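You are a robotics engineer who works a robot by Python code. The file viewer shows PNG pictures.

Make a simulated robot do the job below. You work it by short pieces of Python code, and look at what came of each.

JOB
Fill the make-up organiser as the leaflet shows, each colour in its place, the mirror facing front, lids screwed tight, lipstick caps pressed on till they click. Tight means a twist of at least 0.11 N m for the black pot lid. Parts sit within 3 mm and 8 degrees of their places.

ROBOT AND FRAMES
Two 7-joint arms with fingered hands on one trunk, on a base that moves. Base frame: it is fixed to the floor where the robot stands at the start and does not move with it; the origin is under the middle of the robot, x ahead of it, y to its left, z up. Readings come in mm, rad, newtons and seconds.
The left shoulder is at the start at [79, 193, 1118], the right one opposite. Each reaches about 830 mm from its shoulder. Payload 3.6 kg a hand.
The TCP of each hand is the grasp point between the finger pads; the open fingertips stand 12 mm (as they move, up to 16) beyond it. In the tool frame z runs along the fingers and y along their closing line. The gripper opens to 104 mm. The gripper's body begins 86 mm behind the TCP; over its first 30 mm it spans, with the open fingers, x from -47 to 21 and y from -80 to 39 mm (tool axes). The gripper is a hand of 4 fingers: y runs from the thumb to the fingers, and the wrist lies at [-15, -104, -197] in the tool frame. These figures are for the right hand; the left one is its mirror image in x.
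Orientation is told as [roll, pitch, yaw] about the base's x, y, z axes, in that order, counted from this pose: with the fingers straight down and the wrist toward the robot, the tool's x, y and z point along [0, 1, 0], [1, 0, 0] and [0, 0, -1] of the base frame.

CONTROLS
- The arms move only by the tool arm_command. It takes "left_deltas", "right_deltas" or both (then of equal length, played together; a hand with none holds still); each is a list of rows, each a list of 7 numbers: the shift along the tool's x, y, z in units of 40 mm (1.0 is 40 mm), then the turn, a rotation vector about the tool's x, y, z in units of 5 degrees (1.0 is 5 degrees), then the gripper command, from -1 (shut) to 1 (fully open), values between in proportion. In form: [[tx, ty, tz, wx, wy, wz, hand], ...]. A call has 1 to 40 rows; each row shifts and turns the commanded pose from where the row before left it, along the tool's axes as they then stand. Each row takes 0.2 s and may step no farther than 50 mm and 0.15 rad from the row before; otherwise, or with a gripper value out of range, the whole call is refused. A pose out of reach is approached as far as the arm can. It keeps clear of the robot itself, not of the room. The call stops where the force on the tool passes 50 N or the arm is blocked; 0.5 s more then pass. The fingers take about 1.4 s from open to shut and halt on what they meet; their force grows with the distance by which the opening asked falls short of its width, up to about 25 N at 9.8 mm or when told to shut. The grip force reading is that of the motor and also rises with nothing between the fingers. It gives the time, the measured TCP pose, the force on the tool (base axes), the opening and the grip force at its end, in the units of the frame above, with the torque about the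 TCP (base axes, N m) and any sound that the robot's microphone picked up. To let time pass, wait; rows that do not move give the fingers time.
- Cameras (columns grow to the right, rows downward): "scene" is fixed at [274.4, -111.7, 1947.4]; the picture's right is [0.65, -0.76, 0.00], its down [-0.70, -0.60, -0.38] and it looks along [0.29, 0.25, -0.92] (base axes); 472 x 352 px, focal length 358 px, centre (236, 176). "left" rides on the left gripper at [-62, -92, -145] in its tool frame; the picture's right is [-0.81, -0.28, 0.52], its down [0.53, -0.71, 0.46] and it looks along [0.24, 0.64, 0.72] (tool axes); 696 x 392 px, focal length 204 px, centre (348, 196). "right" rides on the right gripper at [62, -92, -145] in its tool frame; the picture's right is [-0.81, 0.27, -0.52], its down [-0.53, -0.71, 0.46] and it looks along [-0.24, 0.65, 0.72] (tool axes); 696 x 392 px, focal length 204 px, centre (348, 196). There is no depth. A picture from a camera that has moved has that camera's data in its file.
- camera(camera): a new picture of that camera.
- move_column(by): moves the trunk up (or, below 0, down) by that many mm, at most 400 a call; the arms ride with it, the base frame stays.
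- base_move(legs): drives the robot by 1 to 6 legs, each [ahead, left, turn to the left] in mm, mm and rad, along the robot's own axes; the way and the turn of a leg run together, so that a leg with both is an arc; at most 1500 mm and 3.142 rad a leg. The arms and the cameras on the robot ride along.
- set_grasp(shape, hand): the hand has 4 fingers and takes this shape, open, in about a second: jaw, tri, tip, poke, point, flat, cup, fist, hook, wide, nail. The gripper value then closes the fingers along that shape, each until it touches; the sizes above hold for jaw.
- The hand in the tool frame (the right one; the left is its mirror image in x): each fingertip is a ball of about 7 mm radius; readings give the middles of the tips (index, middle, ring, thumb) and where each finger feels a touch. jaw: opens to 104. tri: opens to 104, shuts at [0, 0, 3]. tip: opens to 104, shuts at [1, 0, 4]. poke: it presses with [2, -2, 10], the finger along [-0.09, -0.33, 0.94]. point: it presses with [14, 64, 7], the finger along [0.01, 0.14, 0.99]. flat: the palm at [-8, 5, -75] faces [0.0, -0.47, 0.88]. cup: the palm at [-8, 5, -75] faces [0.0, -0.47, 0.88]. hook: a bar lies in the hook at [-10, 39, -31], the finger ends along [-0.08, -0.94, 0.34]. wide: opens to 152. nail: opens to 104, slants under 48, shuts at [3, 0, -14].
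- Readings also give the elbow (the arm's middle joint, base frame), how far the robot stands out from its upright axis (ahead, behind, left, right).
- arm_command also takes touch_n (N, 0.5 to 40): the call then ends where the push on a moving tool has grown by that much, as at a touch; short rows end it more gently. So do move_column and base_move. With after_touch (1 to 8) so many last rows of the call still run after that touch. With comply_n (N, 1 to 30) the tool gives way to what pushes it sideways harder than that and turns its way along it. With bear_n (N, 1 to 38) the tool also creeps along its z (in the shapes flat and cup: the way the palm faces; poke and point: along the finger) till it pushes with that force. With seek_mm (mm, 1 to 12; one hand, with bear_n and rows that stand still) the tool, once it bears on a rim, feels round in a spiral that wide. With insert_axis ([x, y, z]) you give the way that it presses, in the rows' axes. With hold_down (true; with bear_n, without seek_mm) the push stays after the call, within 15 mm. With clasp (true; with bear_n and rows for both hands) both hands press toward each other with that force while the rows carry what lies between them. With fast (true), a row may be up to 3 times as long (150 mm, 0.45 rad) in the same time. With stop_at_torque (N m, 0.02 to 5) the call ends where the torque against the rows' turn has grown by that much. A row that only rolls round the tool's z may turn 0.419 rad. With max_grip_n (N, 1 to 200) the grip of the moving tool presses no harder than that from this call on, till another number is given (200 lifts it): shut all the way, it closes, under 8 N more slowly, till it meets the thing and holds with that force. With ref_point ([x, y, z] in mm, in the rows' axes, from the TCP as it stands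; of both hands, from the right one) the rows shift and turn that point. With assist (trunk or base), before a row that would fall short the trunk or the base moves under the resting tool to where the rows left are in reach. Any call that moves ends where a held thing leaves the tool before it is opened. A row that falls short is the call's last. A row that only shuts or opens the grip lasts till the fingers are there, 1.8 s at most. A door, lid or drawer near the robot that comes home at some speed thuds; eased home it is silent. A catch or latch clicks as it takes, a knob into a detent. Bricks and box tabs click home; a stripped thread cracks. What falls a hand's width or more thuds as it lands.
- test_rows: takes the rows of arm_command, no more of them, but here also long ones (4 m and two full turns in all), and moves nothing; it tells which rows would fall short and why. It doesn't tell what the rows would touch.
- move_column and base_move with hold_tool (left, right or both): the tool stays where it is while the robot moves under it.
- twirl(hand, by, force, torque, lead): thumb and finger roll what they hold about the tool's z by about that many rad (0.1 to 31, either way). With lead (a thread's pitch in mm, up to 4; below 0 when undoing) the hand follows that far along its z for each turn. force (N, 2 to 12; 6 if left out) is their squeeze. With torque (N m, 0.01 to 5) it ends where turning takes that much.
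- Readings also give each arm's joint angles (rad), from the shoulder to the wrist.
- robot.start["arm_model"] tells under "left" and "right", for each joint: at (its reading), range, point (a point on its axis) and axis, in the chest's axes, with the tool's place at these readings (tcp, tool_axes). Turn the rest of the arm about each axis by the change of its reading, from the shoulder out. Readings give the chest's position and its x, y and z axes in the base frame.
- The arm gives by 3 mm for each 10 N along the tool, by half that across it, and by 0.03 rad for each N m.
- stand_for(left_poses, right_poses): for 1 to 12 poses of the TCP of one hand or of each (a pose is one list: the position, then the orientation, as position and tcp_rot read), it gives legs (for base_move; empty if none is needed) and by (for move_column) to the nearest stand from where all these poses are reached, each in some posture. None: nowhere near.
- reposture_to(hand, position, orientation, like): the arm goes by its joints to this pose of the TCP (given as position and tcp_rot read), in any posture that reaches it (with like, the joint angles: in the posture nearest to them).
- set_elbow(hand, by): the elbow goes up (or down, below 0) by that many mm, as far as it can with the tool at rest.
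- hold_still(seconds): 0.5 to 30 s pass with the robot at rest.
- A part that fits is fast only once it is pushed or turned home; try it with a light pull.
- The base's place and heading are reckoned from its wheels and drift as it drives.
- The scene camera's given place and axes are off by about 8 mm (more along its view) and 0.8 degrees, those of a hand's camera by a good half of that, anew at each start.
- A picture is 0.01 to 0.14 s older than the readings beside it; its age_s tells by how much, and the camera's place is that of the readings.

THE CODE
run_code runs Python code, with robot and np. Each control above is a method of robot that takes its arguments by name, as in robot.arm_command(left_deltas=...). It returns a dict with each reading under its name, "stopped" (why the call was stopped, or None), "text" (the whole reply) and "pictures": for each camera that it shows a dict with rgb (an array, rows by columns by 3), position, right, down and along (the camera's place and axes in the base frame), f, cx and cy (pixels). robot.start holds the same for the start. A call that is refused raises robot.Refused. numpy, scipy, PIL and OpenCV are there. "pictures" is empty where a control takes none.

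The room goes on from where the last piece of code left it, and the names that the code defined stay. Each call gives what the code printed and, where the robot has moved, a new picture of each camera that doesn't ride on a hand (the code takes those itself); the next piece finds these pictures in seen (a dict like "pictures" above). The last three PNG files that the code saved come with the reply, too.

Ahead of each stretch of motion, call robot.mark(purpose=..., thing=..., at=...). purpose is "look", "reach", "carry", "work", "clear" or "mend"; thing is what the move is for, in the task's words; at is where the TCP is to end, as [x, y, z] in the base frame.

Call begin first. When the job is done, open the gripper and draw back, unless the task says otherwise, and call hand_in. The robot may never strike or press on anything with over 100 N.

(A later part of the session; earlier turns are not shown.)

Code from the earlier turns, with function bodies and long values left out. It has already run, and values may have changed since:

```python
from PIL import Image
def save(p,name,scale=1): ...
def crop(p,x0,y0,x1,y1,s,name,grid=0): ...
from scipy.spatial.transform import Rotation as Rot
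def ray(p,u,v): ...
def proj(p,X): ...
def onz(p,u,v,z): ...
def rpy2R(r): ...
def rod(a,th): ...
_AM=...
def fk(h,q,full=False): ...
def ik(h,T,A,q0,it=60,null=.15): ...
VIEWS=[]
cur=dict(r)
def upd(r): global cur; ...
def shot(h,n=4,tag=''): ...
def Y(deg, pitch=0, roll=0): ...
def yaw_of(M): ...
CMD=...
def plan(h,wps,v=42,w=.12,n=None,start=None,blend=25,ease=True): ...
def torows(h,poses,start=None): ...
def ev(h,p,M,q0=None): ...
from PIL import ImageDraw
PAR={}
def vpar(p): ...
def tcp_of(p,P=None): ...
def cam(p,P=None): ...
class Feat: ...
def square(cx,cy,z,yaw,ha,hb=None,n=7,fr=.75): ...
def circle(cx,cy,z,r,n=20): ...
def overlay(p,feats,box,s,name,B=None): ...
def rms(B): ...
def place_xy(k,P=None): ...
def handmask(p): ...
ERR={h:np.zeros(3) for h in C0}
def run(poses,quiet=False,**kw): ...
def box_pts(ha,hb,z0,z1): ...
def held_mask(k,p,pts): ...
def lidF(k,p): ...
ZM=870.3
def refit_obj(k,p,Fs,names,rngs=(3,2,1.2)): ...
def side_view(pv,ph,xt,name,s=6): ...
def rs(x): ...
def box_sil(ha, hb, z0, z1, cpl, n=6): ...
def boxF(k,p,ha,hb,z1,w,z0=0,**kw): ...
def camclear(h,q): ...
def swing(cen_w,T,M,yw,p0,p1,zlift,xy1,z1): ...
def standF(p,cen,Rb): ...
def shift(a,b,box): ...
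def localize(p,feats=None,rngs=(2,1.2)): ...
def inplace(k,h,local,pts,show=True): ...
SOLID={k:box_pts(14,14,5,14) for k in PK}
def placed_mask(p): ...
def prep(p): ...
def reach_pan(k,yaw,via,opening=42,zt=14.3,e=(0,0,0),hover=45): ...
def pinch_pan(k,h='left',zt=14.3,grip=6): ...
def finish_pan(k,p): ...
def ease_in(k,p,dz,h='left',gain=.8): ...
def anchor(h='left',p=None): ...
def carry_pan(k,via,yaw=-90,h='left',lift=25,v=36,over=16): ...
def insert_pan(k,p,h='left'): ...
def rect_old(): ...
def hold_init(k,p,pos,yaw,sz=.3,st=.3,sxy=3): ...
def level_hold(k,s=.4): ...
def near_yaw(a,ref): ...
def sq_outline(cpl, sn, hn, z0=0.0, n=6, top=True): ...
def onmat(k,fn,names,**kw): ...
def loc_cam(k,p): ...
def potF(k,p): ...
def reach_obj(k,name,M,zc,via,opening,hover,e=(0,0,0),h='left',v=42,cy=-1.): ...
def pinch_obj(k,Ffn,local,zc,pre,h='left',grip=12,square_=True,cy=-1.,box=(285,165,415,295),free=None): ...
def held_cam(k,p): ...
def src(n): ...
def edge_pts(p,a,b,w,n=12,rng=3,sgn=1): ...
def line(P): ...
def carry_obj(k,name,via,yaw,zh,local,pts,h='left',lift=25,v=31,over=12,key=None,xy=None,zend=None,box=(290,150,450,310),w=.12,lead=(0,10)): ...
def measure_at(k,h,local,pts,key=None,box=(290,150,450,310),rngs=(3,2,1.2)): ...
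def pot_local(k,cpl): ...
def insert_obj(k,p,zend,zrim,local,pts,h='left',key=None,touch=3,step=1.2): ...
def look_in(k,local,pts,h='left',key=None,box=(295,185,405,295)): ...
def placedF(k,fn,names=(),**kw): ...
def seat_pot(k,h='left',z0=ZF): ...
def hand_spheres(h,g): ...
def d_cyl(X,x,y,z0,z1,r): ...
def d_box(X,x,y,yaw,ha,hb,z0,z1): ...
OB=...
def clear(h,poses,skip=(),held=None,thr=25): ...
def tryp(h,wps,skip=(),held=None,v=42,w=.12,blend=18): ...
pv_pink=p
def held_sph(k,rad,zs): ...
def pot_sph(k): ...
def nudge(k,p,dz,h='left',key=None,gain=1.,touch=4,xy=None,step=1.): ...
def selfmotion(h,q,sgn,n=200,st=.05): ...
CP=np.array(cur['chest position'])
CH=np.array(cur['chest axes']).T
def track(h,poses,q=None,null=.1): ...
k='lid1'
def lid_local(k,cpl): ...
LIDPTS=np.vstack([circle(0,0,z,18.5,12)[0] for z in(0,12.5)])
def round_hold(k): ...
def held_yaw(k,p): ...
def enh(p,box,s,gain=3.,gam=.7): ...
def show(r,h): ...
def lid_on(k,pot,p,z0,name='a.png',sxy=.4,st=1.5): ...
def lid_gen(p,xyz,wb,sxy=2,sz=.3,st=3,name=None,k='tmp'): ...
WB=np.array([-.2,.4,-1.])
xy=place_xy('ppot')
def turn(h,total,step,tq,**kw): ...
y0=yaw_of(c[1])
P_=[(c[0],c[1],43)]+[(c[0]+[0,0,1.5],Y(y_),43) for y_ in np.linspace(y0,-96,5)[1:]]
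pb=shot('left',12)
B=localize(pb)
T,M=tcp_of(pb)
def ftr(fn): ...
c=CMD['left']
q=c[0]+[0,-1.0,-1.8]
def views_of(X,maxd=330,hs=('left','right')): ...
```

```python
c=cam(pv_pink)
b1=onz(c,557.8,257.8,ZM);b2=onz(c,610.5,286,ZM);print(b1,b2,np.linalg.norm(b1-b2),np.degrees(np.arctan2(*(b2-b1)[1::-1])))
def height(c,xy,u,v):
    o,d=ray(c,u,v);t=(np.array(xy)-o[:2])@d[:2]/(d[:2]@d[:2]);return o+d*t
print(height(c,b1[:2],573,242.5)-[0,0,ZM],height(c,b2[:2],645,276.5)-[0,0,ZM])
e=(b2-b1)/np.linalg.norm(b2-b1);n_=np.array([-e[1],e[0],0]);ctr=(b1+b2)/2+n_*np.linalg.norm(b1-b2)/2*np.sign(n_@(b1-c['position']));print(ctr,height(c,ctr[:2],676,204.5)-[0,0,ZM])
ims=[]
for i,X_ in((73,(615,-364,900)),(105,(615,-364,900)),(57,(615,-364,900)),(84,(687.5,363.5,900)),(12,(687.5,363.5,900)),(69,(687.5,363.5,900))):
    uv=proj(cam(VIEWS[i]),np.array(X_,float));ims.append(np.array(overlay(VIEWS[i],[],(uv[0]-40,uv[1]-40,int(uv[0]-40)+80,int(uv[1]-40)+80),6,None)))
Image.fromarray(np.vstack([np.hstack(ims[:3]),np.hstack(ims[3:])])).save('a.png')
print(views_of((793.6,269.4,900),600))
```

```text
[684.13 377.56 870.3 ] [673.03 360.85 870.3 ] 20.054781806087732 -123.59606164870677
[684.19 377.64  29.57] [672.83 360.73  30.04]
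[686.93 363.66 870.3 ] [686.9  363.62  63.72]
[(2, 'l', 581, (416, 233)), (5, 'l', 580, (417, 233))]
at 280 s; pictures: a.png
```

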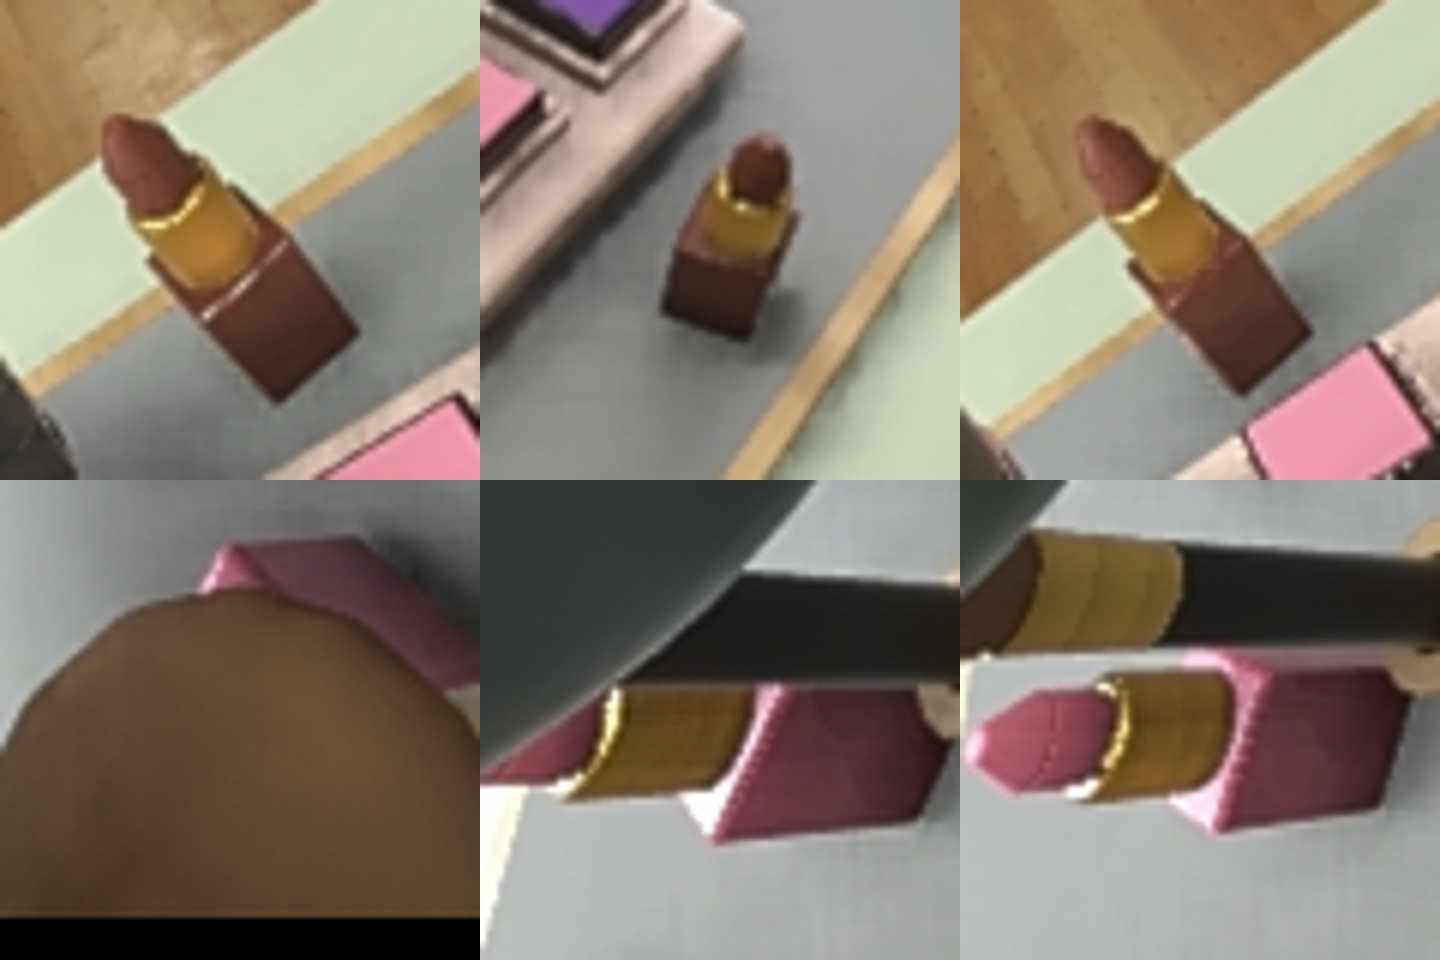

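```python
ims=[]
for i in (32,76,60):
    pr=VIEWS[i];pl=VIEWS[i-1];c=cam(pr);T,M=tcp_of(pl);C_,r_,lab=hand_spheres('left',35);X=T+C_@M.T;uv=proj(c,X);d=(X-c['position'])@c['along']
    u0=proj(c,T+M@[0,0,-45]);bx=(int(u0[0])-85,int(u0[1])-75,int(u0[0])+85,int(u0[1])+75);s=5
    im=overlay(pr,[],bx,s,None);im2=im.copy();dr=ImageDraw.Draw(im2)
    for q_,rr,dd,l in zip(uv,r_,d,lab):
        if l in('palm','wrist','camera'): continue
        a=(q_-bx[:2])*s;R_=rr*204/dd*s;dr.ellipse([a[0]-R_,a[1]-R_,a[0]+R_,a[1]+R_],outline={'index':(0,255,0),'thumb':(255,255,0),'curl':(255,0,0)}[l])
    ims.append(np.hstack([np.array(im),np.array(im2)]));print(i,(M.T@(c['position']-T)).round())
Image.fromarray(np.vstack(ims[:2])).save('a.png')
```

```text
32 [-153.  149. -250.]
76 [-193.  108. -253.]
60 [-191.  158. -252.]
at 280 s; pictures: a.png
```

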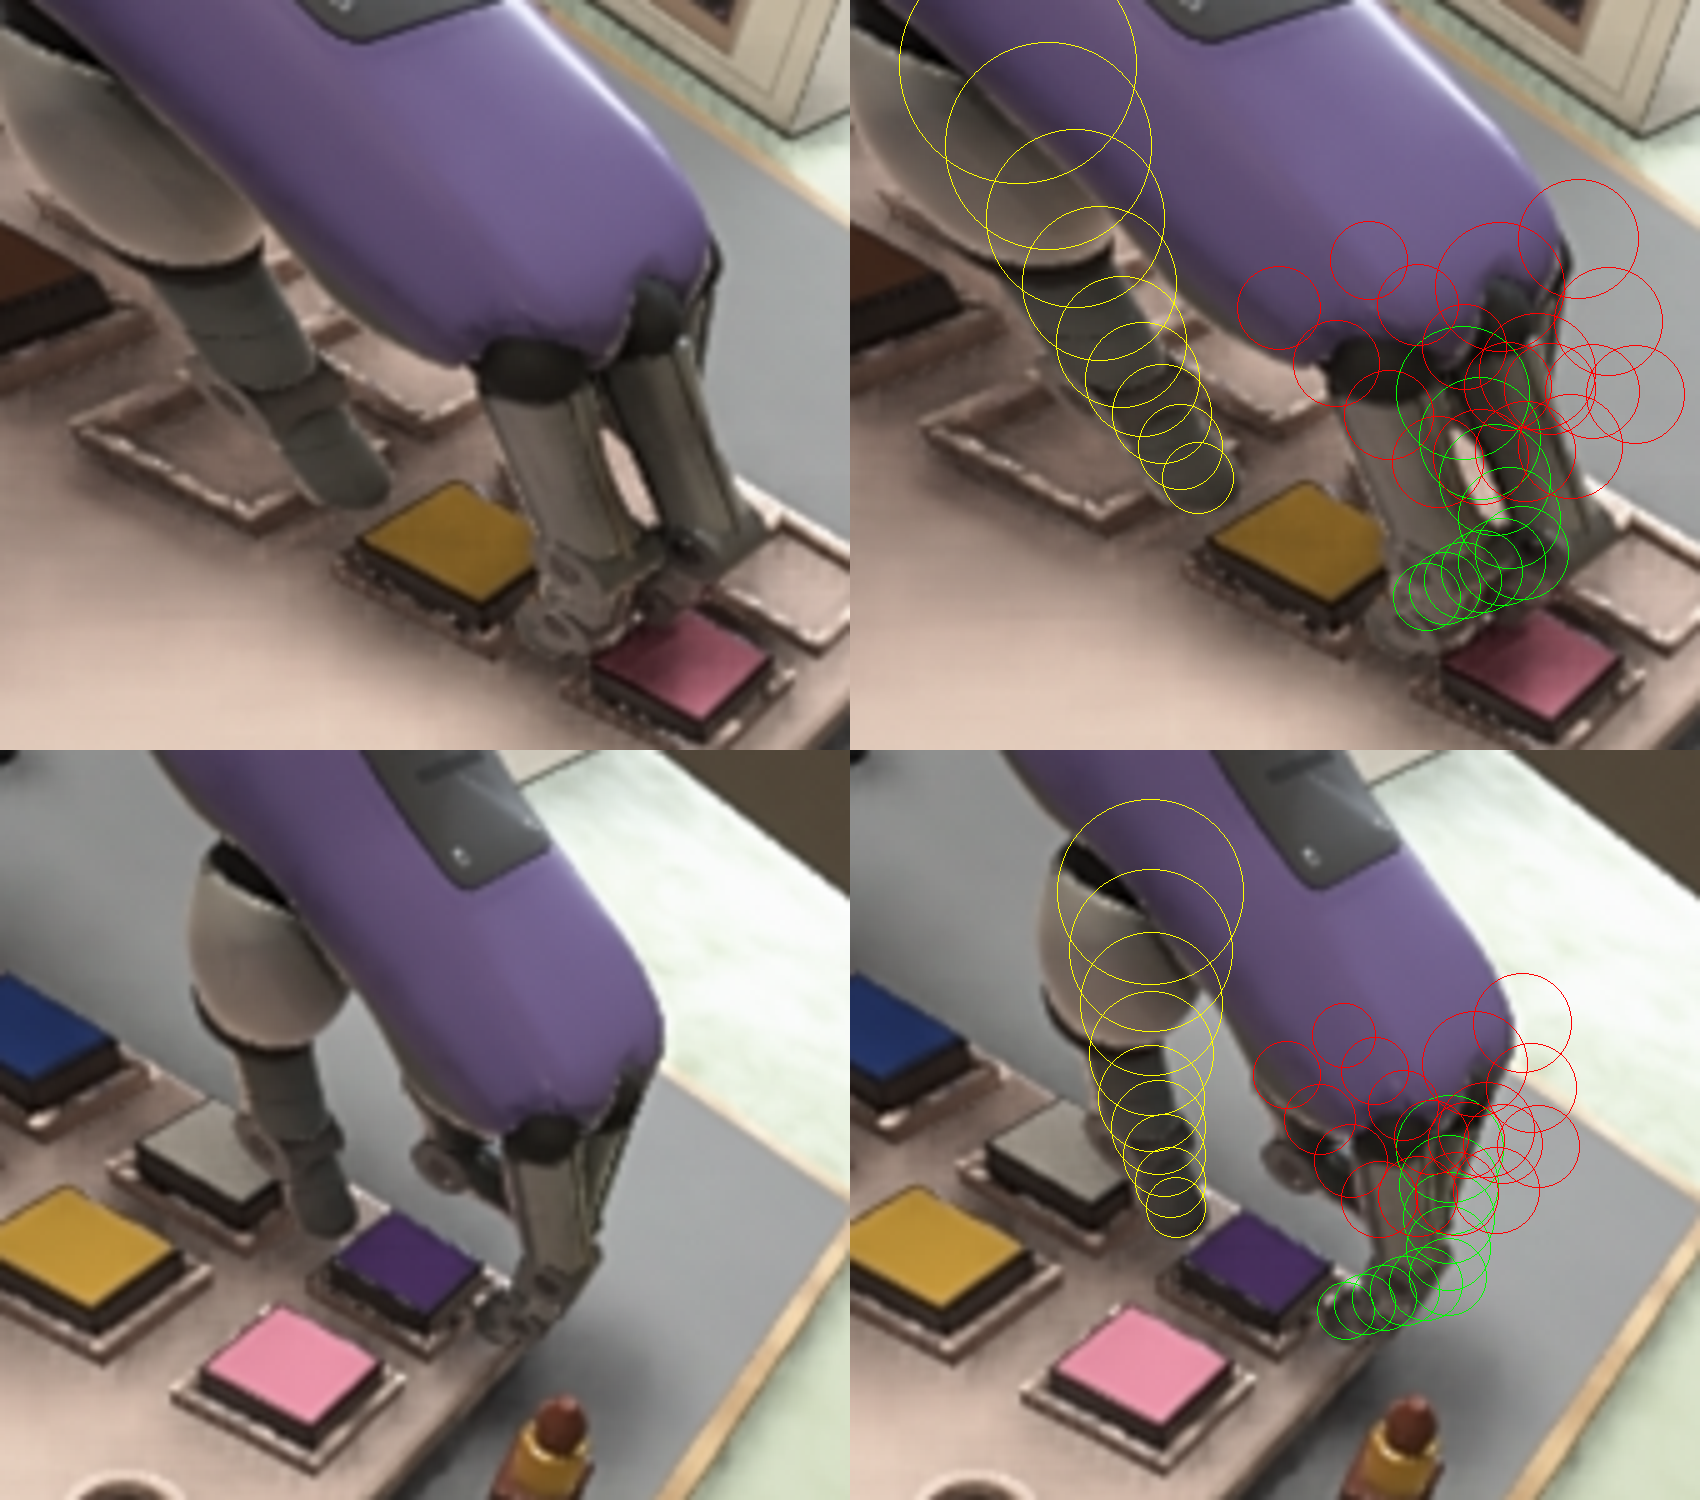

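```python
SHAPE={'left':'tri','right':'tri'}
def hand_spheres(h,g):
    s=1 if h=='left' else -1;o=[];g=max(g,10);tri_=SHAPE[h]=='tri'
    def seg(a,b,ra,rb,n,lab):
        for t in np.linspace(0,1,n): o.append((np.array(a,float)*(1-t)+np.array(b,float)*t,ra*(1-t)+rb*t,lab))
    ky=max(42,g/2+22)
    seg((-8*tri_,g/2+6,4),(-6-4*tri_,ky,-30),7.5,10,6,'index');seg((-6-4*tri_,ky,-30),(-13,38,-72),10,12,5,'index')
    if tri_: seg((8,g/2+6,4),(8,ky+2,-33),7.5,10,6,'middle');seg((8,ky+2,-33),(8,40,-78),10,12,5,'middle')
    ty=min(-g/2-14,-26)
    seg((0,-g/2-7,3),(-2,ty,-28),8,11,5,'thumb');seg((-2,ty,-28),(-5,ty-4,-52),11,13,3,'thumb');seg((-6,ty-6,-62),(-6,-40,-95),19,23,3,'thumb')
    for xx,zz in ((28,-38),) if tri_ else((8,-32),(28,-38)):
        seg((xx-2,-4,-58),(xx,6,zz),7.5,8,4,'curl');seg((xx,6,zz),(xx+2,36,zz),8,10,4,'curl');seg((xx+2,36,zz),(xx+4,38,-78),10,12,4,'curl')
    for xx in(-8,13,32): seg((xx,26,-86),(xx,-62,-122),16,17,7,'palm')
    seg((13,-50,-135),(15,-104,-197),32,45,4,'wrist');seg((-20,-75,-145),(-62,-92,-150),18,24,3,'camera')
    return np.array([a for a,_,_ in o])*[s,1,1],np.array([r for _,r,_ in o]),[l for _,_,l in o]
def clr(h,T,M,g,skip=(),up=(0,)):
    C_,r_,lab=hand_spheres(h,g);best=(99,'','')
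    for u in up:
        X=np.array(T,float)+[0,0,u]+C_@M.T
        for n,f in OB.items():
            if n in skip: continue
            d=f(X)-r_;j=d.argmin()
            if d[j]<best[0]: best=(round(float(d[j]),1),n,lab[j])
    return best
PAR.update(lpink_x=686.9,lpink_y=363.7,lpink_a=-33.6)
for tl in(0,-10,-20):
    print(tl,[(yw,)+clr('left',np.array([686.9,363.7,ZM+39])-Y(yw,tl)@[0,-1,3.4],Y(yw,tl),32,('lpink','mat'),(0,30,60)) for yw in(-60,-75,-90,-105,-120)])
print((Y(-90,-10)@[0,0,-100]).round())
def jpath(h,qa,qb,n=21):
    out=[]
    for t in np.linspace(0,1,n):
        T_,A_,ps,ax=fk(h,np.array(qa)*(1-t)+np.array(qb)*t,True);out.append((CH@T_+CP,CH@A_,CH@ps[3]+CP))
    return out
qn=[1.55,0.97,-1.42,2.,1.5,-.88,-.42]
for S_,G_ in(((625,0,1000),(690,355,1020)),((660,200,1040),(690,355,1030)),((620,0,1040),(640,330,1060))):
    qa=track('left',[(S_,Y(-100))],null=0)[0][0];qb,e,*_=ev('left',G_,Y(-90,-10),qn);print(qa.round(2),qb.round(2),round(e))
    for T_,A_,el in jpath('left',qa,qb,9): print('  ',T_.round(),'z axis',A_[:,2].round(2),'yaw %.0f'%yaw_of(A_),el.round())
```

```text
0 [(-60, 4.0, 'brK', 'thumb'), (-75, 12.3, 'brK', 'thumb'), (-90, 10.6, 'brK', 'palm'), (-105, 6.1, 'brK', 'palm'), (-120, -1.1, 'brK', 'index')]
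-10 [(-60, 13.7, 'brT', 'thumb'), (-75, 20.0, 'brT', 'thumb'), (-90, 15.6, 'brK', 'index'), (-105, 9.3, 'brK', 'index'), (-120, 3.1, 'brK', 'index')]
-20 [(-60, 16.3, 'brK', 'thumb'), (-75, 21.7, 'mirror', 'curl'), (-90, 15.8, 'brK', 'index'), (-105, 9.5, 'brK', 'index'), (-120, 3.3, 'brK', 'index')]
[17.  0. 98.]
[-0.64  2.2   0.85  2.03 -0.91  0.68  2.29] [ 1.62  1.4  -1.13  1.16  2.14 -1.74 -1.43] 0
   [ 625.    0. 1000.] z axis [ 0. -0. -1.] yaw -100 [ 537.  342. 1301.]
   [ 745.   27. 1081.] z axis [ 0.35 -0.24 -0.9 ] yaw -89 [ 497.  376. 1325.]
   [ 858.  137. 1171.] z axis [ 0.73 -0.13 -0.67] yaw -74 [ 455.  406. 1328.]
   [ 906.  313. 1218.] z axis [ 0.81  0.28 -0.52] yaw -51 [ 421.  431. 1314.]
   [ 878.  472. 1186.] z axis [ 0.54  0.6  -0.59] yaw -25 [ 398.  448. 1287.]
   [ 812.  543. 1099.] z axis [ 0.16  0.64 -0.75] yaw -12 [ 391.  456. 1254.]
   [ 751.  517. 1018.] z axis [-0.11  0.49 -0.86] yaw -23 [ 400.  456. 1225.]
   [712. 438. 990.] z axis [-0.21  0.28 -0.94] yaw -56 [ 422.  447. 1205.]
   [ 690.  355. 1020.] z axis [-0.17 -0.   -0.98] yaw -90 [ 451.  432. 1201.]
[-0.49  1.72  0.89  1.79 -0.88  1.29  1.89] [ 1.65  1.4  -1.14  1.16  2.14 -1.77 -1.42] 0
   [ 660.  200. 1040.] z axis [ 0. -0. -1.] yaw -100 [ 438.  438. 1246.]
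   [ 746.  169. 1111.] z axis [ 0.39 -0.38 -0.84] yaw -97 [ 424.  445. 1245.]
   [ 841.  221. 1187.] z axis [ 0.77 -0.33 -0.54] yaw -87 [ 412.  450. 1238.]
   [ 902.  337. 1214.] z axis [ 0.91  0.04 -0.41] yaw -65 [ 406.  453. 1227.]
   [ 910.  450. 1168.] z axis [ 0.74  0.4  -0.54] yaw -36 [ 406.  454. 1215.]
   [ 872.  501. 1082.] z axis [ 0.4   0.51 -0.76] yaw -22 [ 412.  451. 1204.]
   [ 811.  479. 1012.] z axis [ 0.08  0.42 -0.9 ] yaw -29 [ 423.  446. 1198.]
   [747. 416. 993.] z axis [-0.1   0.25 -0.96] yaw -57 [ 437.  440. 1197.]
   [ 690.  355. 1030.] z axis [-0.17 -0.   -0.98] yaw -90 [ 451.  432. 1203.]
[-0.54  2.19  0.87  2.05 -0.86  0.75  2.33] [ 1.58  1.58 -1.07  1.49  2.24 -1.68 -1.26] 0
   [ 620.    0. 1040.] z axis [ 0. -0. -1.] yaw -100 [ 526.  348. 1317.]
   [ 709.    3. 1116.] z axis [ 0.28 -0.3  -0.91] yaw -92 [ 489.  376. 1338.]
   [ 811.   76. 1200.] z axis [ 0.66 -0.28 -0.7 ] yaw -80 [ 451.  402. 1343.]
   [ 875.  218. 1248.] z axis [ 0.83  0.05 -0.56] yaw -60 [ 417.  425. 1334.]
   [ 873.  366. 1228.] z axis [ 0.68  0.41 -0.61] yaw -35 [ 391.  443. 1314.]
   [ 822.  451. 1154.] z axis [ 0.34  0.53 -0.77] yaw -21 [ 377.  454. 1288.]
   [ 753.  451. 1078.] z axis [ 0.04  0.45 -0.89] yaw -27 [ 375.  460. 1260.]
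   [ 690.  396. 1043.] z axis [-0.13  0.26 -0.96] yaw -56 [ 384.  460. 1237.]
   [ 640.  330. 1060.] z axis [-0.17 -0.   -0.98] yaw -90 [ 402.  455. 1222.]
at 280 s; pictures: none, as the robot has not moved
```

```python
RG=_AM['left'][5]
def family(h,pos,M,q0):
    q,e,ps=ik(h,CH.T@(np.array(pos,float)-CP),CH.T@M,q0,null=0.05)
    if e>3: return []
    return [(q,CH@ps[3]+CP)]+selfmotion(h,q,1,45,.08)+selfmotion(h,q,-1,45,.08)
def marg(h,q): rg=_AM[h][5];return np.minimum(q-rg[:,0],rg[:,1]-q).min()
KEY={'pink':((687,364,913),Y(-80,-10)),'red':((794,269,913),Y(-45)),'spink':((520,-77,927),Y(-135)),'sred':((522,-127,927),Y(-150)),'capA':((488,561,906),Y(-45)),'capC':((783,43,906),Y(-88)),'sbrown':((518,-27,950),Y(-150)),'mirror':((748,452,950),Y(3)),'slot':((503,-250,965),Y(-178)),'brT':((646,429,945),Y(-45)),'tubeT':((551,-186,965),Y(-110)),'tubeK':((555,-311,965),Y(-110))}
for n,(pos,M) in KEY.items():
    F=[(q,e) for q,e in family('left',pos,M,qn) if q[1]<1.72 and 1060<e[2]<1300]
    if not F: print(n,'none');continue
    a=max(F,key=lambda t:marg('left',t[0]));Ff=[(q+np.array([0,0,0,0,-np.pi,-2*q[5],np.pi]),e) for q,e in F];b=max(Ff,key=lambda t:marg('left',t[0]))
    print('%-7s normal'%n,a[0].round(2),'m %.2f z %d'%(marg('left',a[0]),a[1][2]),'| wrist flipped',b[0].round(2),'m %.2f z %d'%(marg('left',b[0]),b[1][2]))
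```

```text
pink    normal [ 1.35  1.41 -1.2   1.13  2.27 -1.41 -1.52] m 0.59 z 1180 | wrist flipped [ 1.89  1.41 -1.87  1.13 -0.73  1.35  1.55] m 0.66 z 1201
red     normal [ 0.98  1.25 -0.62  1.45  1.64 -0.94 -0.57] m 1.06 z 1134 | wrist flipped [ 2.05  1.34 -2.01  1.45 -1.08  0.65  2.45] m 0.55 z 1212
spink   normal [ 1.32  0.64 -1.1   2.03  1.61 -1.4  -0.87] m 0.48 z 1065 | wrist flipped [ 1.32  0.64 -1.1   2.03 -1.53  1.4   2.27] m 0.48 z 1065
sred    normal [ 1.66  0.47 -1.48  1.8   1.86 -1.27 -1.13] m 0.71 z 1129 | wrist flipped [ 1.66  0.47 -1.48  1.8  -1.28  1.27  2.02] m 0.71 z 1129
capA none
capC    normal [ 1.62  0.85 -1.35  1.31  1.89 -1.05 -1.  ] m 0.96 z 1142 | wrist flipped [ 1.79  0.86 -1.64  1.31 -1.07  0.94  2.08] m 0.92 z 1172
sbrown  normal [ 1.37  0.73 -1.08  2.06  1.79 -1.55 -1.11] m 0.45 z 1086 | wrist flipped [ 1.37  0.73 -1.08  2.06 -1.35  1.55  2.03] m 0.45 z 1086
mirror  normal [ 1.69  1.71 -1.55  1.58  1.44 -0.67  0.27] m 0.85 z 1222 | wrist flipped [ 2.05  1.72 -1.85  1.58 -1.74  0.73  3.4 ] m -0.40 z 1208
slot    normal [ 1.84 -0.09 -1.56  1.21  2.07 -1.53 -1.57] m 0.31 z 1173 | wrist flipped [ 1.84 -0.09 -1.56  1.21 -1.07  1.53  1.57] m 0.31 z 1173
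brT none
tubeT   normal [ 1.39  0.36 -1.05  1.89  1.32 -1.37 -0.35] m 0.63 z 1061 | wrist flipped [ 2.3   0.34 -2.13  1.89 -1.06  0.45  2.64] m 0.36 z 1297
tubeK   normal [ 1.85  0.07 -1.57  1.43  1.65 -0.93 -0.36] m 0.47 z 1174 | wrist flipped [ 2.18 -0.01 -2.01  1.43 -0.95  0.58  2.59] m 0.39 z 1266
at 280 s; pictures: none, as the robot has not moved
```

```python
def devi(qa,qb,n=13):
    J=jpath('left',qa,qb,n);P1=np.array([j[0] for j in J]);a,b=P1[0],P1[-1];t=np.clip((P1-a)@(b-a)/((b-a)@(b-a)+1e-9),0,1);d=np.linalg.norm(P1-a-t[:,None]*(b-a),axis=1).max()
    return d,np.linalg.norm(np.diff(P1,axis=0),axis=1).sum(),P1[:,2].min(),P1[:,0].max(),max(np.degrees(np.arccos(-j[1][2,2])) for j in J)
res=[];qcur=np.array(cur['left_joint angles'])
starts=[]
for S_ in((625,-26,990),(630,40,1010),(600,40,1010),(640,120,1020),(600,120,1020),(660,200,1030)):
    for yw,rl in((-100,0),(-85,0),(-70,0),(-85,15),(-85,-15)):
        wp=[(np.array([625,-26,920.])*(1-t)+np.array(S_)*t,Y(-104*(1-t)+yw*t,0,rl*t)) for t in np.linspace(.1,1,8)]
        q_,e,el=track('left',wp,null=0)[-1]
        if e<2 and marg('left',q_)>.05: starts.append((S_,yw,rl,q_))
goals=[]
for G_ in((690,355,1030),(660,330,1040),(700,300,1030),(680,250,1030)):
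    for yw in(-85,-60,-40):
        for q_,e in family('left',G_,Y(yw),qn)[::4]:
            if q_[1]<1.62 and marg('left',q_)>.2 and e[2]>1100: goals.append((G_,yw,q_,e))
print(len(starts),len(goals))
for s in starts:
    for g in goals:
        d=devi(s[3],g[2],7);res.append((d[1]+np.linalg.norm(np.array(s[0])-[625,-26,920])+np.linalg.norm(np.array(g[0])-[687,364,1000]),d,s,g))
res.sort(key=lambda t:t[0])
for L_,d,s,g in res[:8]: print(round(L_),np.round(d),s[:3],s[3].round(2),g[:2],g[2].round(2),g[3].round())
```

```text
26 36
845 [ 170.  613. 1002.  830.   46.] ((600, 40, 1010), -85, -15) [-0.57  1.78  0.76  2.26 -1.03  0.53  2.37] ((680, 250, 1030), -85) [ 2.73  1.54 -2.31  1.72  2.17 -1.27 -1.13] [ 413.  451. 1225.]
852 [ 172.  619. 1005.  831.   46.] ((600, 40, 1010), -85, -15) [-0.57  1.78  0.76  2.26 -1.03  0.53  2.37] ((680, 250, 1030), -85) [ 2.51  1.54 -2.08  1.72  2.16 -1.28 -1.13] [ 413.  451. 1223.]
856 [ 175.  624. 1007.  833.   46.] ((600, 40, 1010), -85, -15) [-0.57  1.78  0.76  2.26 -1.03  0.53  2.37] ((680, 250, 1030), -85) [ 2.28  1.54 -1.85  1.72  2.16 -1.28 -1.13] [ 413.  451. 1221.]
858 [176. 672. 990. 847.  47.] ((600, 40, 1010), -85, -15) [-0.57  1.78  0.76  2.26 -1.03  0.53  2.37] ((700, 300, 1030), -85) [ 2.71  1.51 -2.31  1.51  2.24 -1.36 -1.31] [ 420.  448. 1230.]
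859 [ 177.  627. 1009.  834.   46.] ((600, 40, 1010), -85, -15) [-0.57  1.78  0.76  2.26 -1.03  0.53  2.37] ((680, 250, 1030), -85) [ 2.06  1.55 -1.62  1.72  2.15 -1.29 -1.12] [ 413.  451. 1219.]
861 [ 179.  628. 1010.  835.   46.] ((600, 40, 1010), -85, -15) [-0.57  1.78  0.76  2.26 -1.03  0.53  2.37] ((680, 250, 1030), -85) [ 1.84  1.55 -1.39  1.72  2.14 -1.29 -1.12] [ 413.  451. 1217.]
862 [ 181.  629. 1010.  837.   47.] ((600, 40, 1010), -85, -15) [-0.57  1.78  0.76  2.26 -1.03  0.53  2.37] ((680, 250, 1030), -85) [ 1.61  1.54 -1.16  1.72  2.14 -1.3  -1.11] [ 413.  451. 1216.]
862 [ 182.  630. 1010.  838.   47.] ((600, 40, 1010), -85, -15) [-0.57  1.78  0.76  2.26 -1.03  0.53  2.37] ((680, 250, 1030), -85) [ 1.44  1.54 -0.99  1.72  2.13 -1.3  -1.11] [ 413.  451. 1214.]
at 280 s; pictures: none, as the robot has not moved
```

```python
def wflip(q):
    q=np.array(q,float);s=-np.sign(q[4]);return q+np.array([0,0,0,0,s*np.pi,-2*q[5],-np.sign(q[6])*np.pi])
res=[]
for S_,yw in(((625,-26,985),-92),((625,-26,985),-100),((620,-10,1000),-85)):
    wp=[(np.array([625,-26,920.])*(1-t)+np.array(S_)*t,Y(-104*(1-t)+yw*t)) for t in np.linspace(.1,1,8)];qa,e,el=track('left',wp,null=0)[-1]
    for M1 in((630,60,1020),(650,120,1030),(680,140,1030),(660,180,1040)):
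        for yw1 in(-85,-65,-45):
            for q1,e1 in family('left',M1,Y(yw1),wflip(qa))[::6]:
                if marg('left',q1)<.1 or q1[1]<1.75 or q1[5]>0: continue
                dA=devi(qa,q1,7)
                for G_ in((690,355,1030),):
                    for g in [g for g in goals if g[0]==G_ and g[1]==-85][::2]:
                        dB=devi(q1,g[2],7);res.append((dA[1]+dB[1],dA,dB,S_,yw,qa,M1,yw1,q1,e1,g))
res.sort(key=lambda t:t[0])
for L_,dA,dB,S_,yw,qa,M1,yw1,q1,e1,g in res[:6]: print(round(L_),np.round(dA),np.round(dB),S_,yw,qa.round(2),M1,yw1,q1.round(2),e1.round(),g[2].round(2),g[3].round())
print('shoulder only')
for g in [g for g in goals if g[0]==(690,355,1030) and g[1]==-85][::2]: print(np.round(devi(qa,wflip(g[2]))),wflip(g[2]).round(2))
```

```text
474 [  67.  278. 1000.  704.   16.] [  33.  196. 1030.  699.    6.] (620, -10, 1000) -85 [-0.45  2.3   0.62  2.15 -1.07  0.4   2.72] (660, 180, 1040) -45 [ 0.33  2.31 -0.33  2.22  2.45 -0.23 -0.52] [ 401.  377. 1418.] [ 0.97  1.56 -0.52  1.38  2.19 -1.5  -1.42] [ 407.  453. 1216.]
474 [  67.  278. 1000.  704.   16.] [  30.  196. 1030.  690.    5.] (620, -10, 1000) -85 [-0.45  2.3   0.62  2.15 -1.07  0.4   2.72] (660, 180, 1040) -45 [ 0.33  2.31 -0.33  2.22  2.45 -0.23 -0.52] [ 401.  377. 1418.] [ 1.42  1.57 -0.97  1.38  2.2  -1.5  -1.42] [ 407.  453. 1218.]
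478 [  67.  278. 1000.  704.   16.] [  30.  199. 1030.  690.    5.] (620, -10, 1000) -85 [-0.45  2.3   0.62  2.15 -1.07  0.4   2.72] (660, 180, 1040) -45 [ 0.33  2.31 -0.33  2.22  2.45 -0.23 -0.52] [ 401.  377. 1418.] [ 1.59  1.57 -1.14  1.38  2.2  -1.5  -1.42] [ 407.  453. 1218.]
480 [  67.  278. 1000.  704.   16.] [  41.  202. 1030.  710.    6.] (620, -10, 1000) -85 [-0.45  2.3   0.62  2.15 -1.07  0.4   2.72] (660, 180, 1040) -45 [ 0.33  2.31 -0.33  2.22  2.45 -0.23 -0.52] [ 401.  377. 1418.] [ 0.56  1.52 -0.05  1.38  2.14 -1.54 -1.39] [ 407.  453. 1205.]
484 [  54.  238. 1000.  698.   15.] [  50.  246. 1030.  726.   10.] (620, -10, 1000) -85 [-0.45  2.3   0.62  2.15 -1.07  0.4   2.72] (680, 140, 1030) -45 [ 0.12  2.36 -0.14  2.19  2.23 -0.15 -0.2 ] [ 441.  351. 1419.] [ 0.56  1.52 -0.05  1.38  2.14 -1.54 -1.39] [ 407.  453. 1205.]
487 [  83.  296. 1000.  715.   18.] [  22.  190. 1030.  691.    7.] (620, -10, 1000) -85 [-0.45  2.3   0.62  2.15 -1.07  0.4   2.72] (660, 180, 1040) -45 [ 0.39  2.2  -0.31  2.22  2.11 -0.32 -0.22] [ 394.  400. 1393.] [ 1.42  1.57 -0.97  1.38  2.2  -1.5  -1.42] [ 407.  453. 1218.]
shoulder only
[  78.  461. 1000.  727.   17.] [ 1.59  1.57 -1.14  1.38 -0.94  1.5   1.72]
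[  77.  486. 1000.  723.   18.] [ 2.04  1.57 -1.6   1.38 -0.94  1.5   1.72]
[  77.  517. 1000.  721.   18.] [ 2.49  1.57 -2.05  1.38 -0.94  1.5   1.72]
[  78.  453. 1000.  727.   17.] [ 1.42  1.57 -0.97  1.38 -0.94  1.5   1.72]
[  79.  436. 1000.  731.   16.] [ 0.97  1.56 -0.52  1.38 -0.95  1.5   1.73]
[  82.  430. 1000.  735.   15.] [ 0.56  1.52 -0.05  1.38 -1.    1.54  1.75]
at 280 s; pictures: none, as the robot has not moved
```

```python
CMD['left'][0]=np.array(cur['left_position'],float);CMD['left'][1]=rpy2R(cur['left_tcp_rot']);c=CMD['left']
robot.mark(purpose='clear',thing='black pot lid',at=[620,-10,1000])
P_=[(c[0],c[1],44)]+plan('left',[(c[0]+[0,0,25],c[1],44),((620,-10,1000),Y(-88),44)],v=36,blend=10)
P_=[(a,b,44) for a,b,_ in P_]
print(robot.test_rows(left_deltas=torows('left',P_))['text'][:200])
r=run({'left':P_})
pb=shot('left',8);vpar(pb);pb['xmask']=placed_mask(pb);B=localize(pb);rms(B);print([round(float(PAR[f"v{pb['id']}_{a}{k_}"]),2) for a in'tr' for k_ in range(3)])
lid_gen(pb,np.r_[xy,908],WB,sz=2,sxy=.4);overlay(pb,[],(300,150,500,350),5,'a.png')
qa=np.array(cur['left_joint angles']);res=[]
for M1 in((650,120,1030),(680,140,1030),(660,180,1040)):
    for yw1 in(-75,-60,-45):
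        for q1,e1 in family('left',M1,Y(yw1),wflip(qa))[::4]:
            if marg('left',q1)<.1 or q1[1]<1.75 or q1[5]>0: continue
            dA=devi(qa,q1,7);dB=devi(q1,[1.42,1.5,-1.1,1.2,2.2,-1.7,-1.42],7);res.append((dA[1]+dB[1],dA,dB,M1,yw1,q1,e1))
res.sort(key=lambda t:t[0])
for yw1 in(-75,-60,-45):
    for L_,dA,dB,M1,_,q1,e1 in [t for t in res if t[4]==yw1][:2]: print(round(L_),np.round(dA),np.round(dB),M1,yw1,q1.round(2),e1.round())
```

```text
every row is in reach
left fingertips at the last pose, as now bent (base frame): [[620.0, -32.0, 996.0], [628.0, -8.0, 1058.0], [645.0, -5.0, 1065.0], [619.0, 13.0, 997.0]]
t 282.1 stopped None
 left pos [621.7 -11.  999.1] err [ 1.7 -1.  -0.9] rot_err [ 0.12 -0.05 -0.24] yaw -88.2 F [0.4, 0.6, 0.4] Tq [-0.01, -0.01, 0.0] w 44.6 gf 0.1 q [-0.49  2.29  0.67  2.13 -1.03  0.45  2.63] elbow [ 536.  329. 1332.]
  | left joints allow a turn about the tool's z of: [1.571, -0.175]
{111: (263, 0.2)}
[0.23, 0.83, -0.32, -0.17, -1.64, 1.61]
111 off [-0.38  0.03  0.49] lean world [-1.9   2.48] tool [-1.81 -2.54] sd 1.0 1.2
623 [ 100.  319. 1000.  728.   22.] [ 62. 305. 987. 684.  17.] (650, 120, 1030) -75 [ 0.07  2.23 -0.01  2.11  2.72 -0.47 -1.12] [ 449.  374. 1389.]
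631 [ 111.  335. 1000.  737.   24.] [ 54. 296. 987. 684.  17.] (650, 120, 1030) -75 [ 0.07  2.14  0.06  2.11  2.5  -0.52 -0.93] [ 446.  392. 1366.]
572 [  72.  262. 1000.  696.   19.] [ 66. 310. 987. 689.  17.] (650, 120, 1030) -60 [ 0.13  2.31 -0.1   2.22  2.58 -0.25 -0.75] [ 439.  363. 1409.]
573 [  79.  267. 1000.  701.   20.] [ 61. 306. 987. 690.  17.] (650, 120, 1030) -60 [ 0.14  2.24 -0.07  2.22  2.35 -0.3  -0.54] [ 437.  377. 1395.]
535 [  68.  292. 1000.  704.   17.] [ 51. 243. 987. 680.  17.] (660, 180, 1040) -45 [ 0.31  2.34 -0.34  2.22  2.6  -0.2  -0.66] [ 403.  370. 1424.]
535 [  74.  293. 1000.  707.   17.] [ 47. 242. 987. 681.  17.] (660, 180, 1040) -45 [ 0.34  2.29 -0.33  2.22  2.37 -0.24 -0.45] [ 399.  382. 1414.]
at 282 s; pictures: scene, a.png
```

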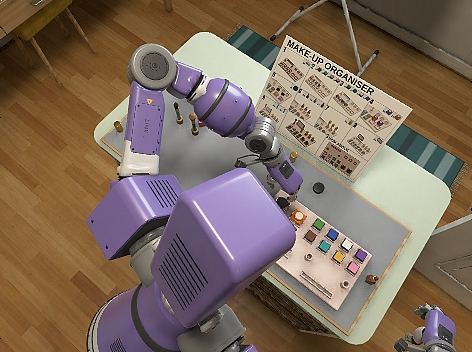

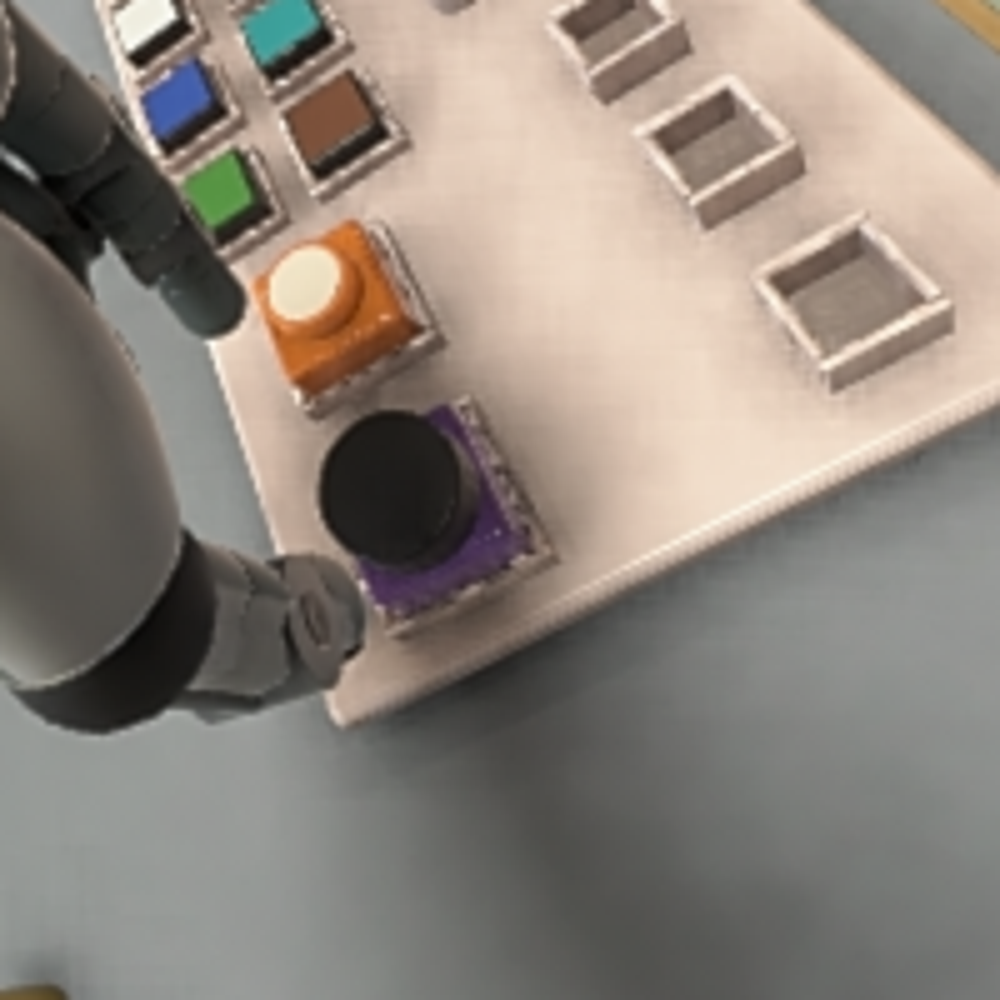

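```python
def rot_of(M):
    # [roll,pitch,yaw] as tcp_rot reads
    from scipy.optimize import least_squares
    s=least_squares(lambda a:Rot.from_matrix(rpy2R(a).T@M).as_rotvec(),[0,0,np.radians(yaw_of(M))]);return [float(v) for v in s.x]
OB['ppot']=lambda X:d_box(X,*place_xy('ppot'),2,19,19,ZM,920);SOLID['ppot']=np.vstack([box_pts(19,19,0,22),LIDPTS+[0,0,23]])
robot.mark(purpose='reach',thing='pink lipstick',at=[687,364,913])
r=upd(robot.reposture_to(hand='left',position=[660,180,1040],orientation=rot_of(Y(-45)),like=[0.34,2.29,-0.33,2.22,2.37,-0.24,-0.45]))
CMD['left']=[np.array([660,180,1040.]),Y(-45),44];show(r,'left');print(r['stopped'])
qa=np.array(cur['left_joint angles']);Mg=Y(-82,-10)
for q1,e1 in family('left',(692,362,1030),Mg,qn)[::5]:
    if q1[1]<1.66 and marg('left',q1)>.2 and e1[2]>1130: print(np.round(devi(qa,q1)),q1.round(2),e1.round())
```

```text
t: 286.6
left_position: [661.2, 179.7, 1040.5]
left_tcp_rot: [-0.002, 0.002, -0.79]
left_wrist_force: [0.1, -0.9, 0.2]
left_torque: [-0.03, 0.01, -0.03]
left_grip_width: 44.6
left_grasp_force: 0.1
left_shape: tip
left_fingertips: [[0.5, 29.5, 3.7], [8.4, -3.0, -46.5], [25.3, -7.0, -56.0], [1.1, -29.9, 2.3]]
left_joint angles: [0.337, 2.267, -0.319, 2.225, 2.29, -0.255, -0.377]
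left_elbow: [399.2, 387.9, 1410.0]
None
[  26.  219. 1023.  693.   10.] [ 1.62  1.45 -1.13  1.18  2.16 -1.68 -1.33] [ 439.  439. 1206.]
[  23.  233. 1014.  692.   10.] [ 1.88  1.45 -1.43  1.18  2.21 -1.65 -1.35] [ 439.  439. 1215.]
[  31.  251. 1002.  692.   10.] [ 2.13  1.45 -1.73  1.18  2.25 -1.63 -1.37] [ 438.  439. 1223.]
[ 45. 274. 989. 692.  11.] [ 2.39  1.44 -2.04  1.18  2.3  -1.6  -1.39] [ 439.  439. 1231.]
[ 61. 301. 974. 692.  13.] [ 2.63  1.42 -2.34  1.18  2.37 -1.57 -1.42] [ 439.  438. 1242.]
[  32.  215. 1030.  700.   10.] [ 1.38  1.42 -0.82  1.18  2.11 -1.72 -1.3 ] [ 440.  438. 1196.]
[  41.  222. 1030.  710.   10.] [ 1.16  1.37 -0.51  1.18  2.02 -1.78 -1.27] [ 442.  435. 1180.]
at 287 s; pictures: scene
```

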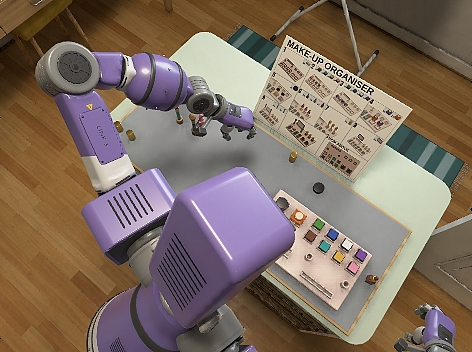

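```python
pm=shot('left',8);vpar(pm);save(pm,'a.png',2)
r=upd(robot.reposture_to(hand='left',position=[692,362,1030],orientation=rot_of(Mg),like=[1.38,1.42,-0.82,1.18,2.11,-1.72,-1.3]))
CMD['left']=[np.array([692,362,1030.]),Mg,44];show(r,'left');print(r['stopped'])
ph=shot('left',8);vpar(ph);save(ph,'b.png',2)
```

```text
t: 288.8
left_position: [690.8, 361.4, 1029.3]
left_tcp_rot: [-0.173, -0.002, -1.433]
left_wrist_force: [0.1, 0.6, -0.4]
left_torque: [0.02, -0.01, 0.02]
left_grip_width: 44.7
left_grasp_force: 0.0
left_shape: tip
left_fingertips: [[0.5, 29.5, 3.7], [8.4, -3.0, -46.5], [25.3, -7.0, -56.0], [1.1, -29.9, 2.3]]
left_joint angles: [1.251, 1.405, -0.684, 1.182, 2.077, -1.73, -1.3]
left_elbow: [440.1, 438.9, 1195.3]
None
at 289 s; pictures: scene, a.png, b.png
```

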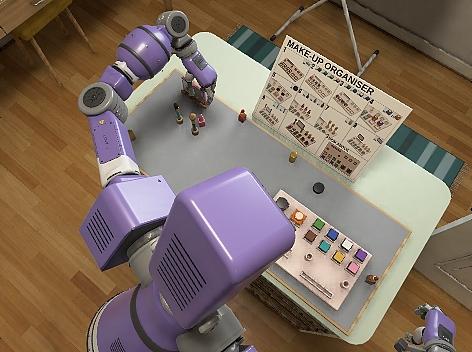

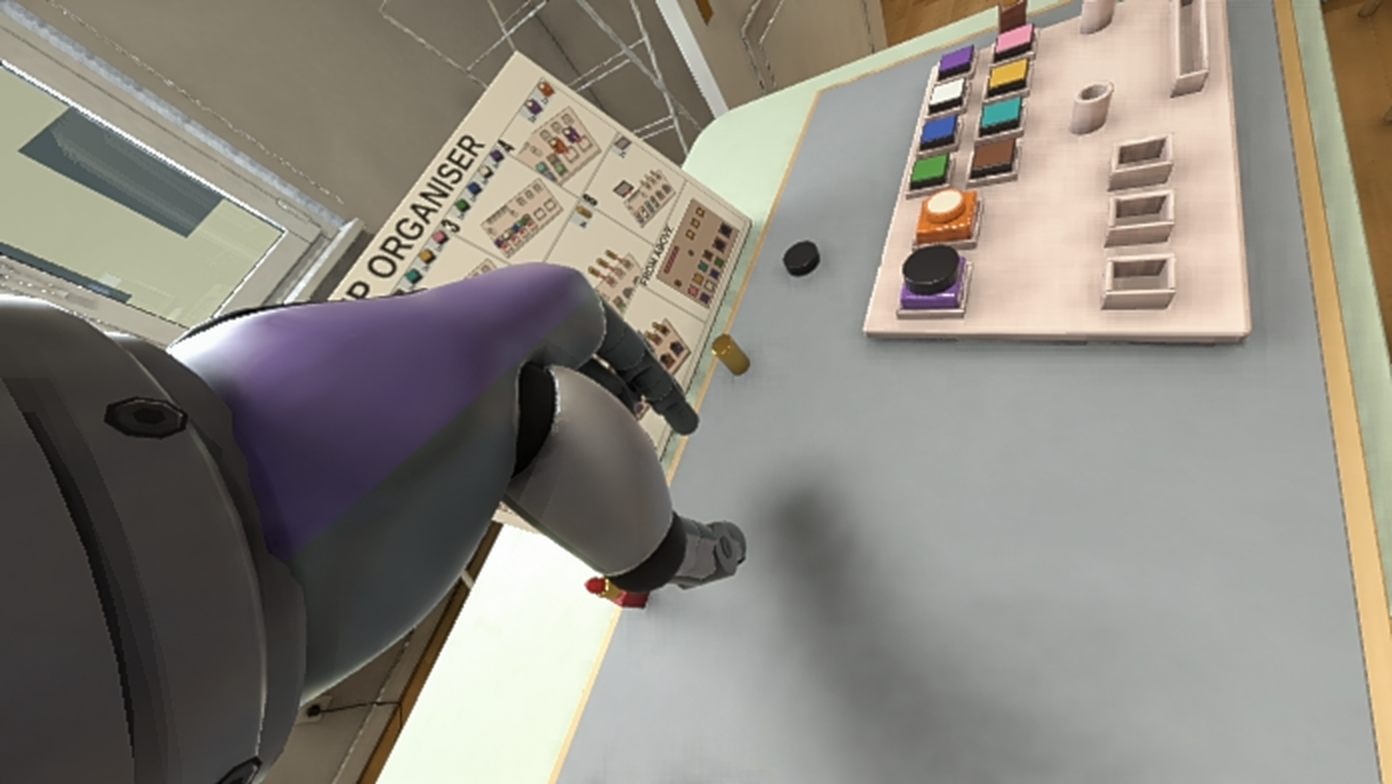

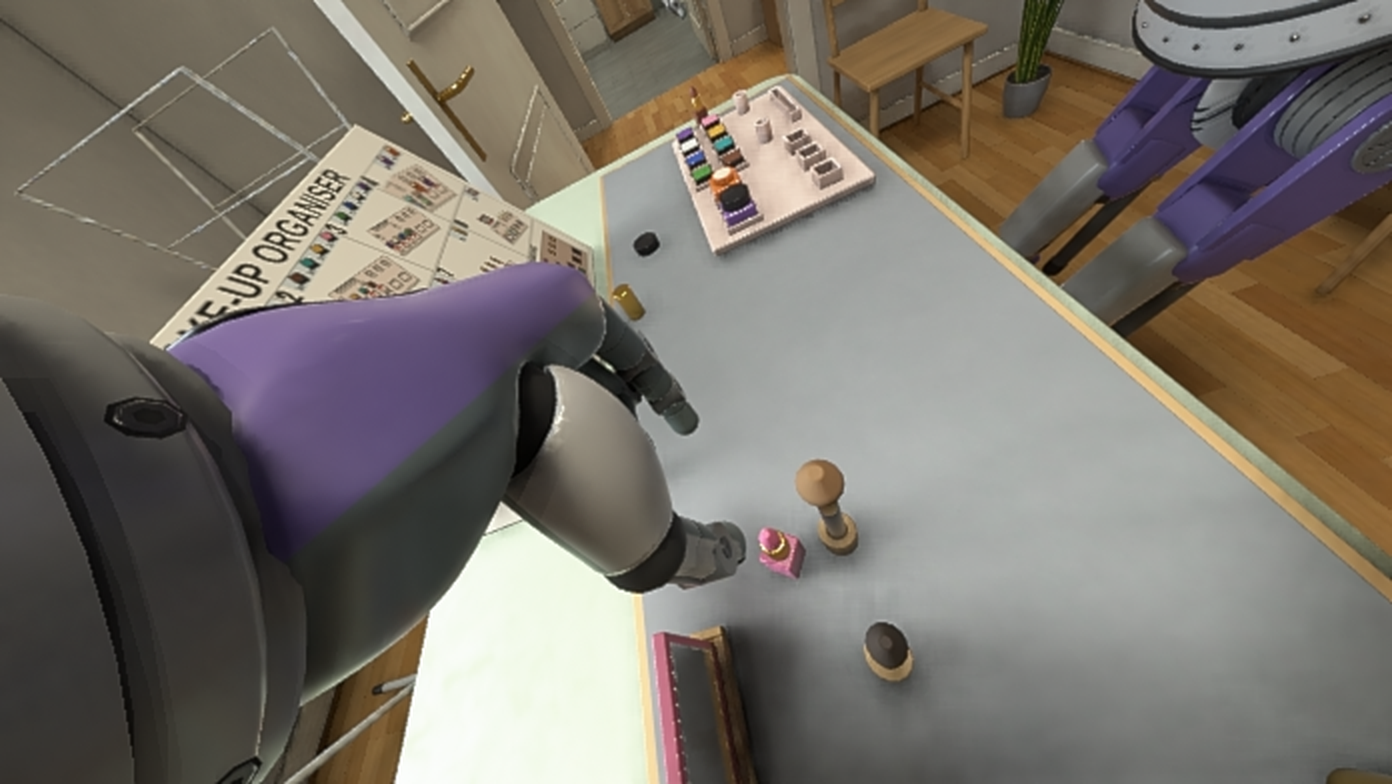

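```python
k='lid2';h='right';Mr=Y(0)
tg=np.array([PAR['lid2_x'],PAR['lid2_y'],ZM+11.5])-Mr@np.array([0,-1,3.4])
SHAPE['right']='tip';print(CMD['right'][0],ERR)
via=[((700,-200,985),Mr,56)]
robot.mark(purpose='reach',thing='black pot lid',at=list(tg))
upd(robot.set_grasp(shape='tip',hand='right'));CMD['right'][2]=104
P_=tryp('right',via+[(tg+[0,0,30],Mr,52),(tg,Mr,52)])
r=reach_obj('lid2','black pot lid',Mr,11.5,via,52,30,h='right')
p=shot('right',6);vpar(p);Fs=[lidF(k,p)];B,sd=refit_obj(k,p,Fs,[k+'_x',k+'_y'],rngs=(4,3,2,1.2));T,M=tcp_of(p)
print([round(PAR[k+'_'+n],2) for n in'xy'],T,yaw_of(M),[len(b['idx']) for b in B])
overlay(p,Fs,(291,185,391,285),10,'a.png',B);save(p,'b.png',2)
```

```text
[ 560. -480. 1010.] {'left': array([ 1.11, -1.63, -1.02]), 'right': array([-1.78,  1.19,  0.11])}
clearance {'lid2': (6.0, 'thumb', 13), 'mat': (3.4, 'index', 13)}
14 every row is in reach
right fingertips at the last pose, as now bent (base frame): [[811.0, -80.0, 881.0], [750.0, -90.0, 926.0], [747.0, -106.0, 939.0], [694.0, -81.0, 881.0]]
t 292.9 stopped None
 right pos [754.8 -82.3 884.7] err [-2.29  0.49 -1.  ] rot_err [0.06 0.17 0.06] yaw 0.1 F [-0.6, 0.3, -0.5] Tq [0.03, 0.0, -0.01] w 52.1 gf 0.0 q [ 1.7   0.2  -1.63  1.45 -2.43  1.12 -1.95] elbow [ 479. -321. 1129.]
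  | right joints allow a turn about the tool's z of: [1.396, -0.698]
[np.float64(755.08), np.float64(-82.59)] [754.47 -81.62 883.38] 0.05881766888929266 [11]
at 293 s; pictures: scene, a.png, b.png
```

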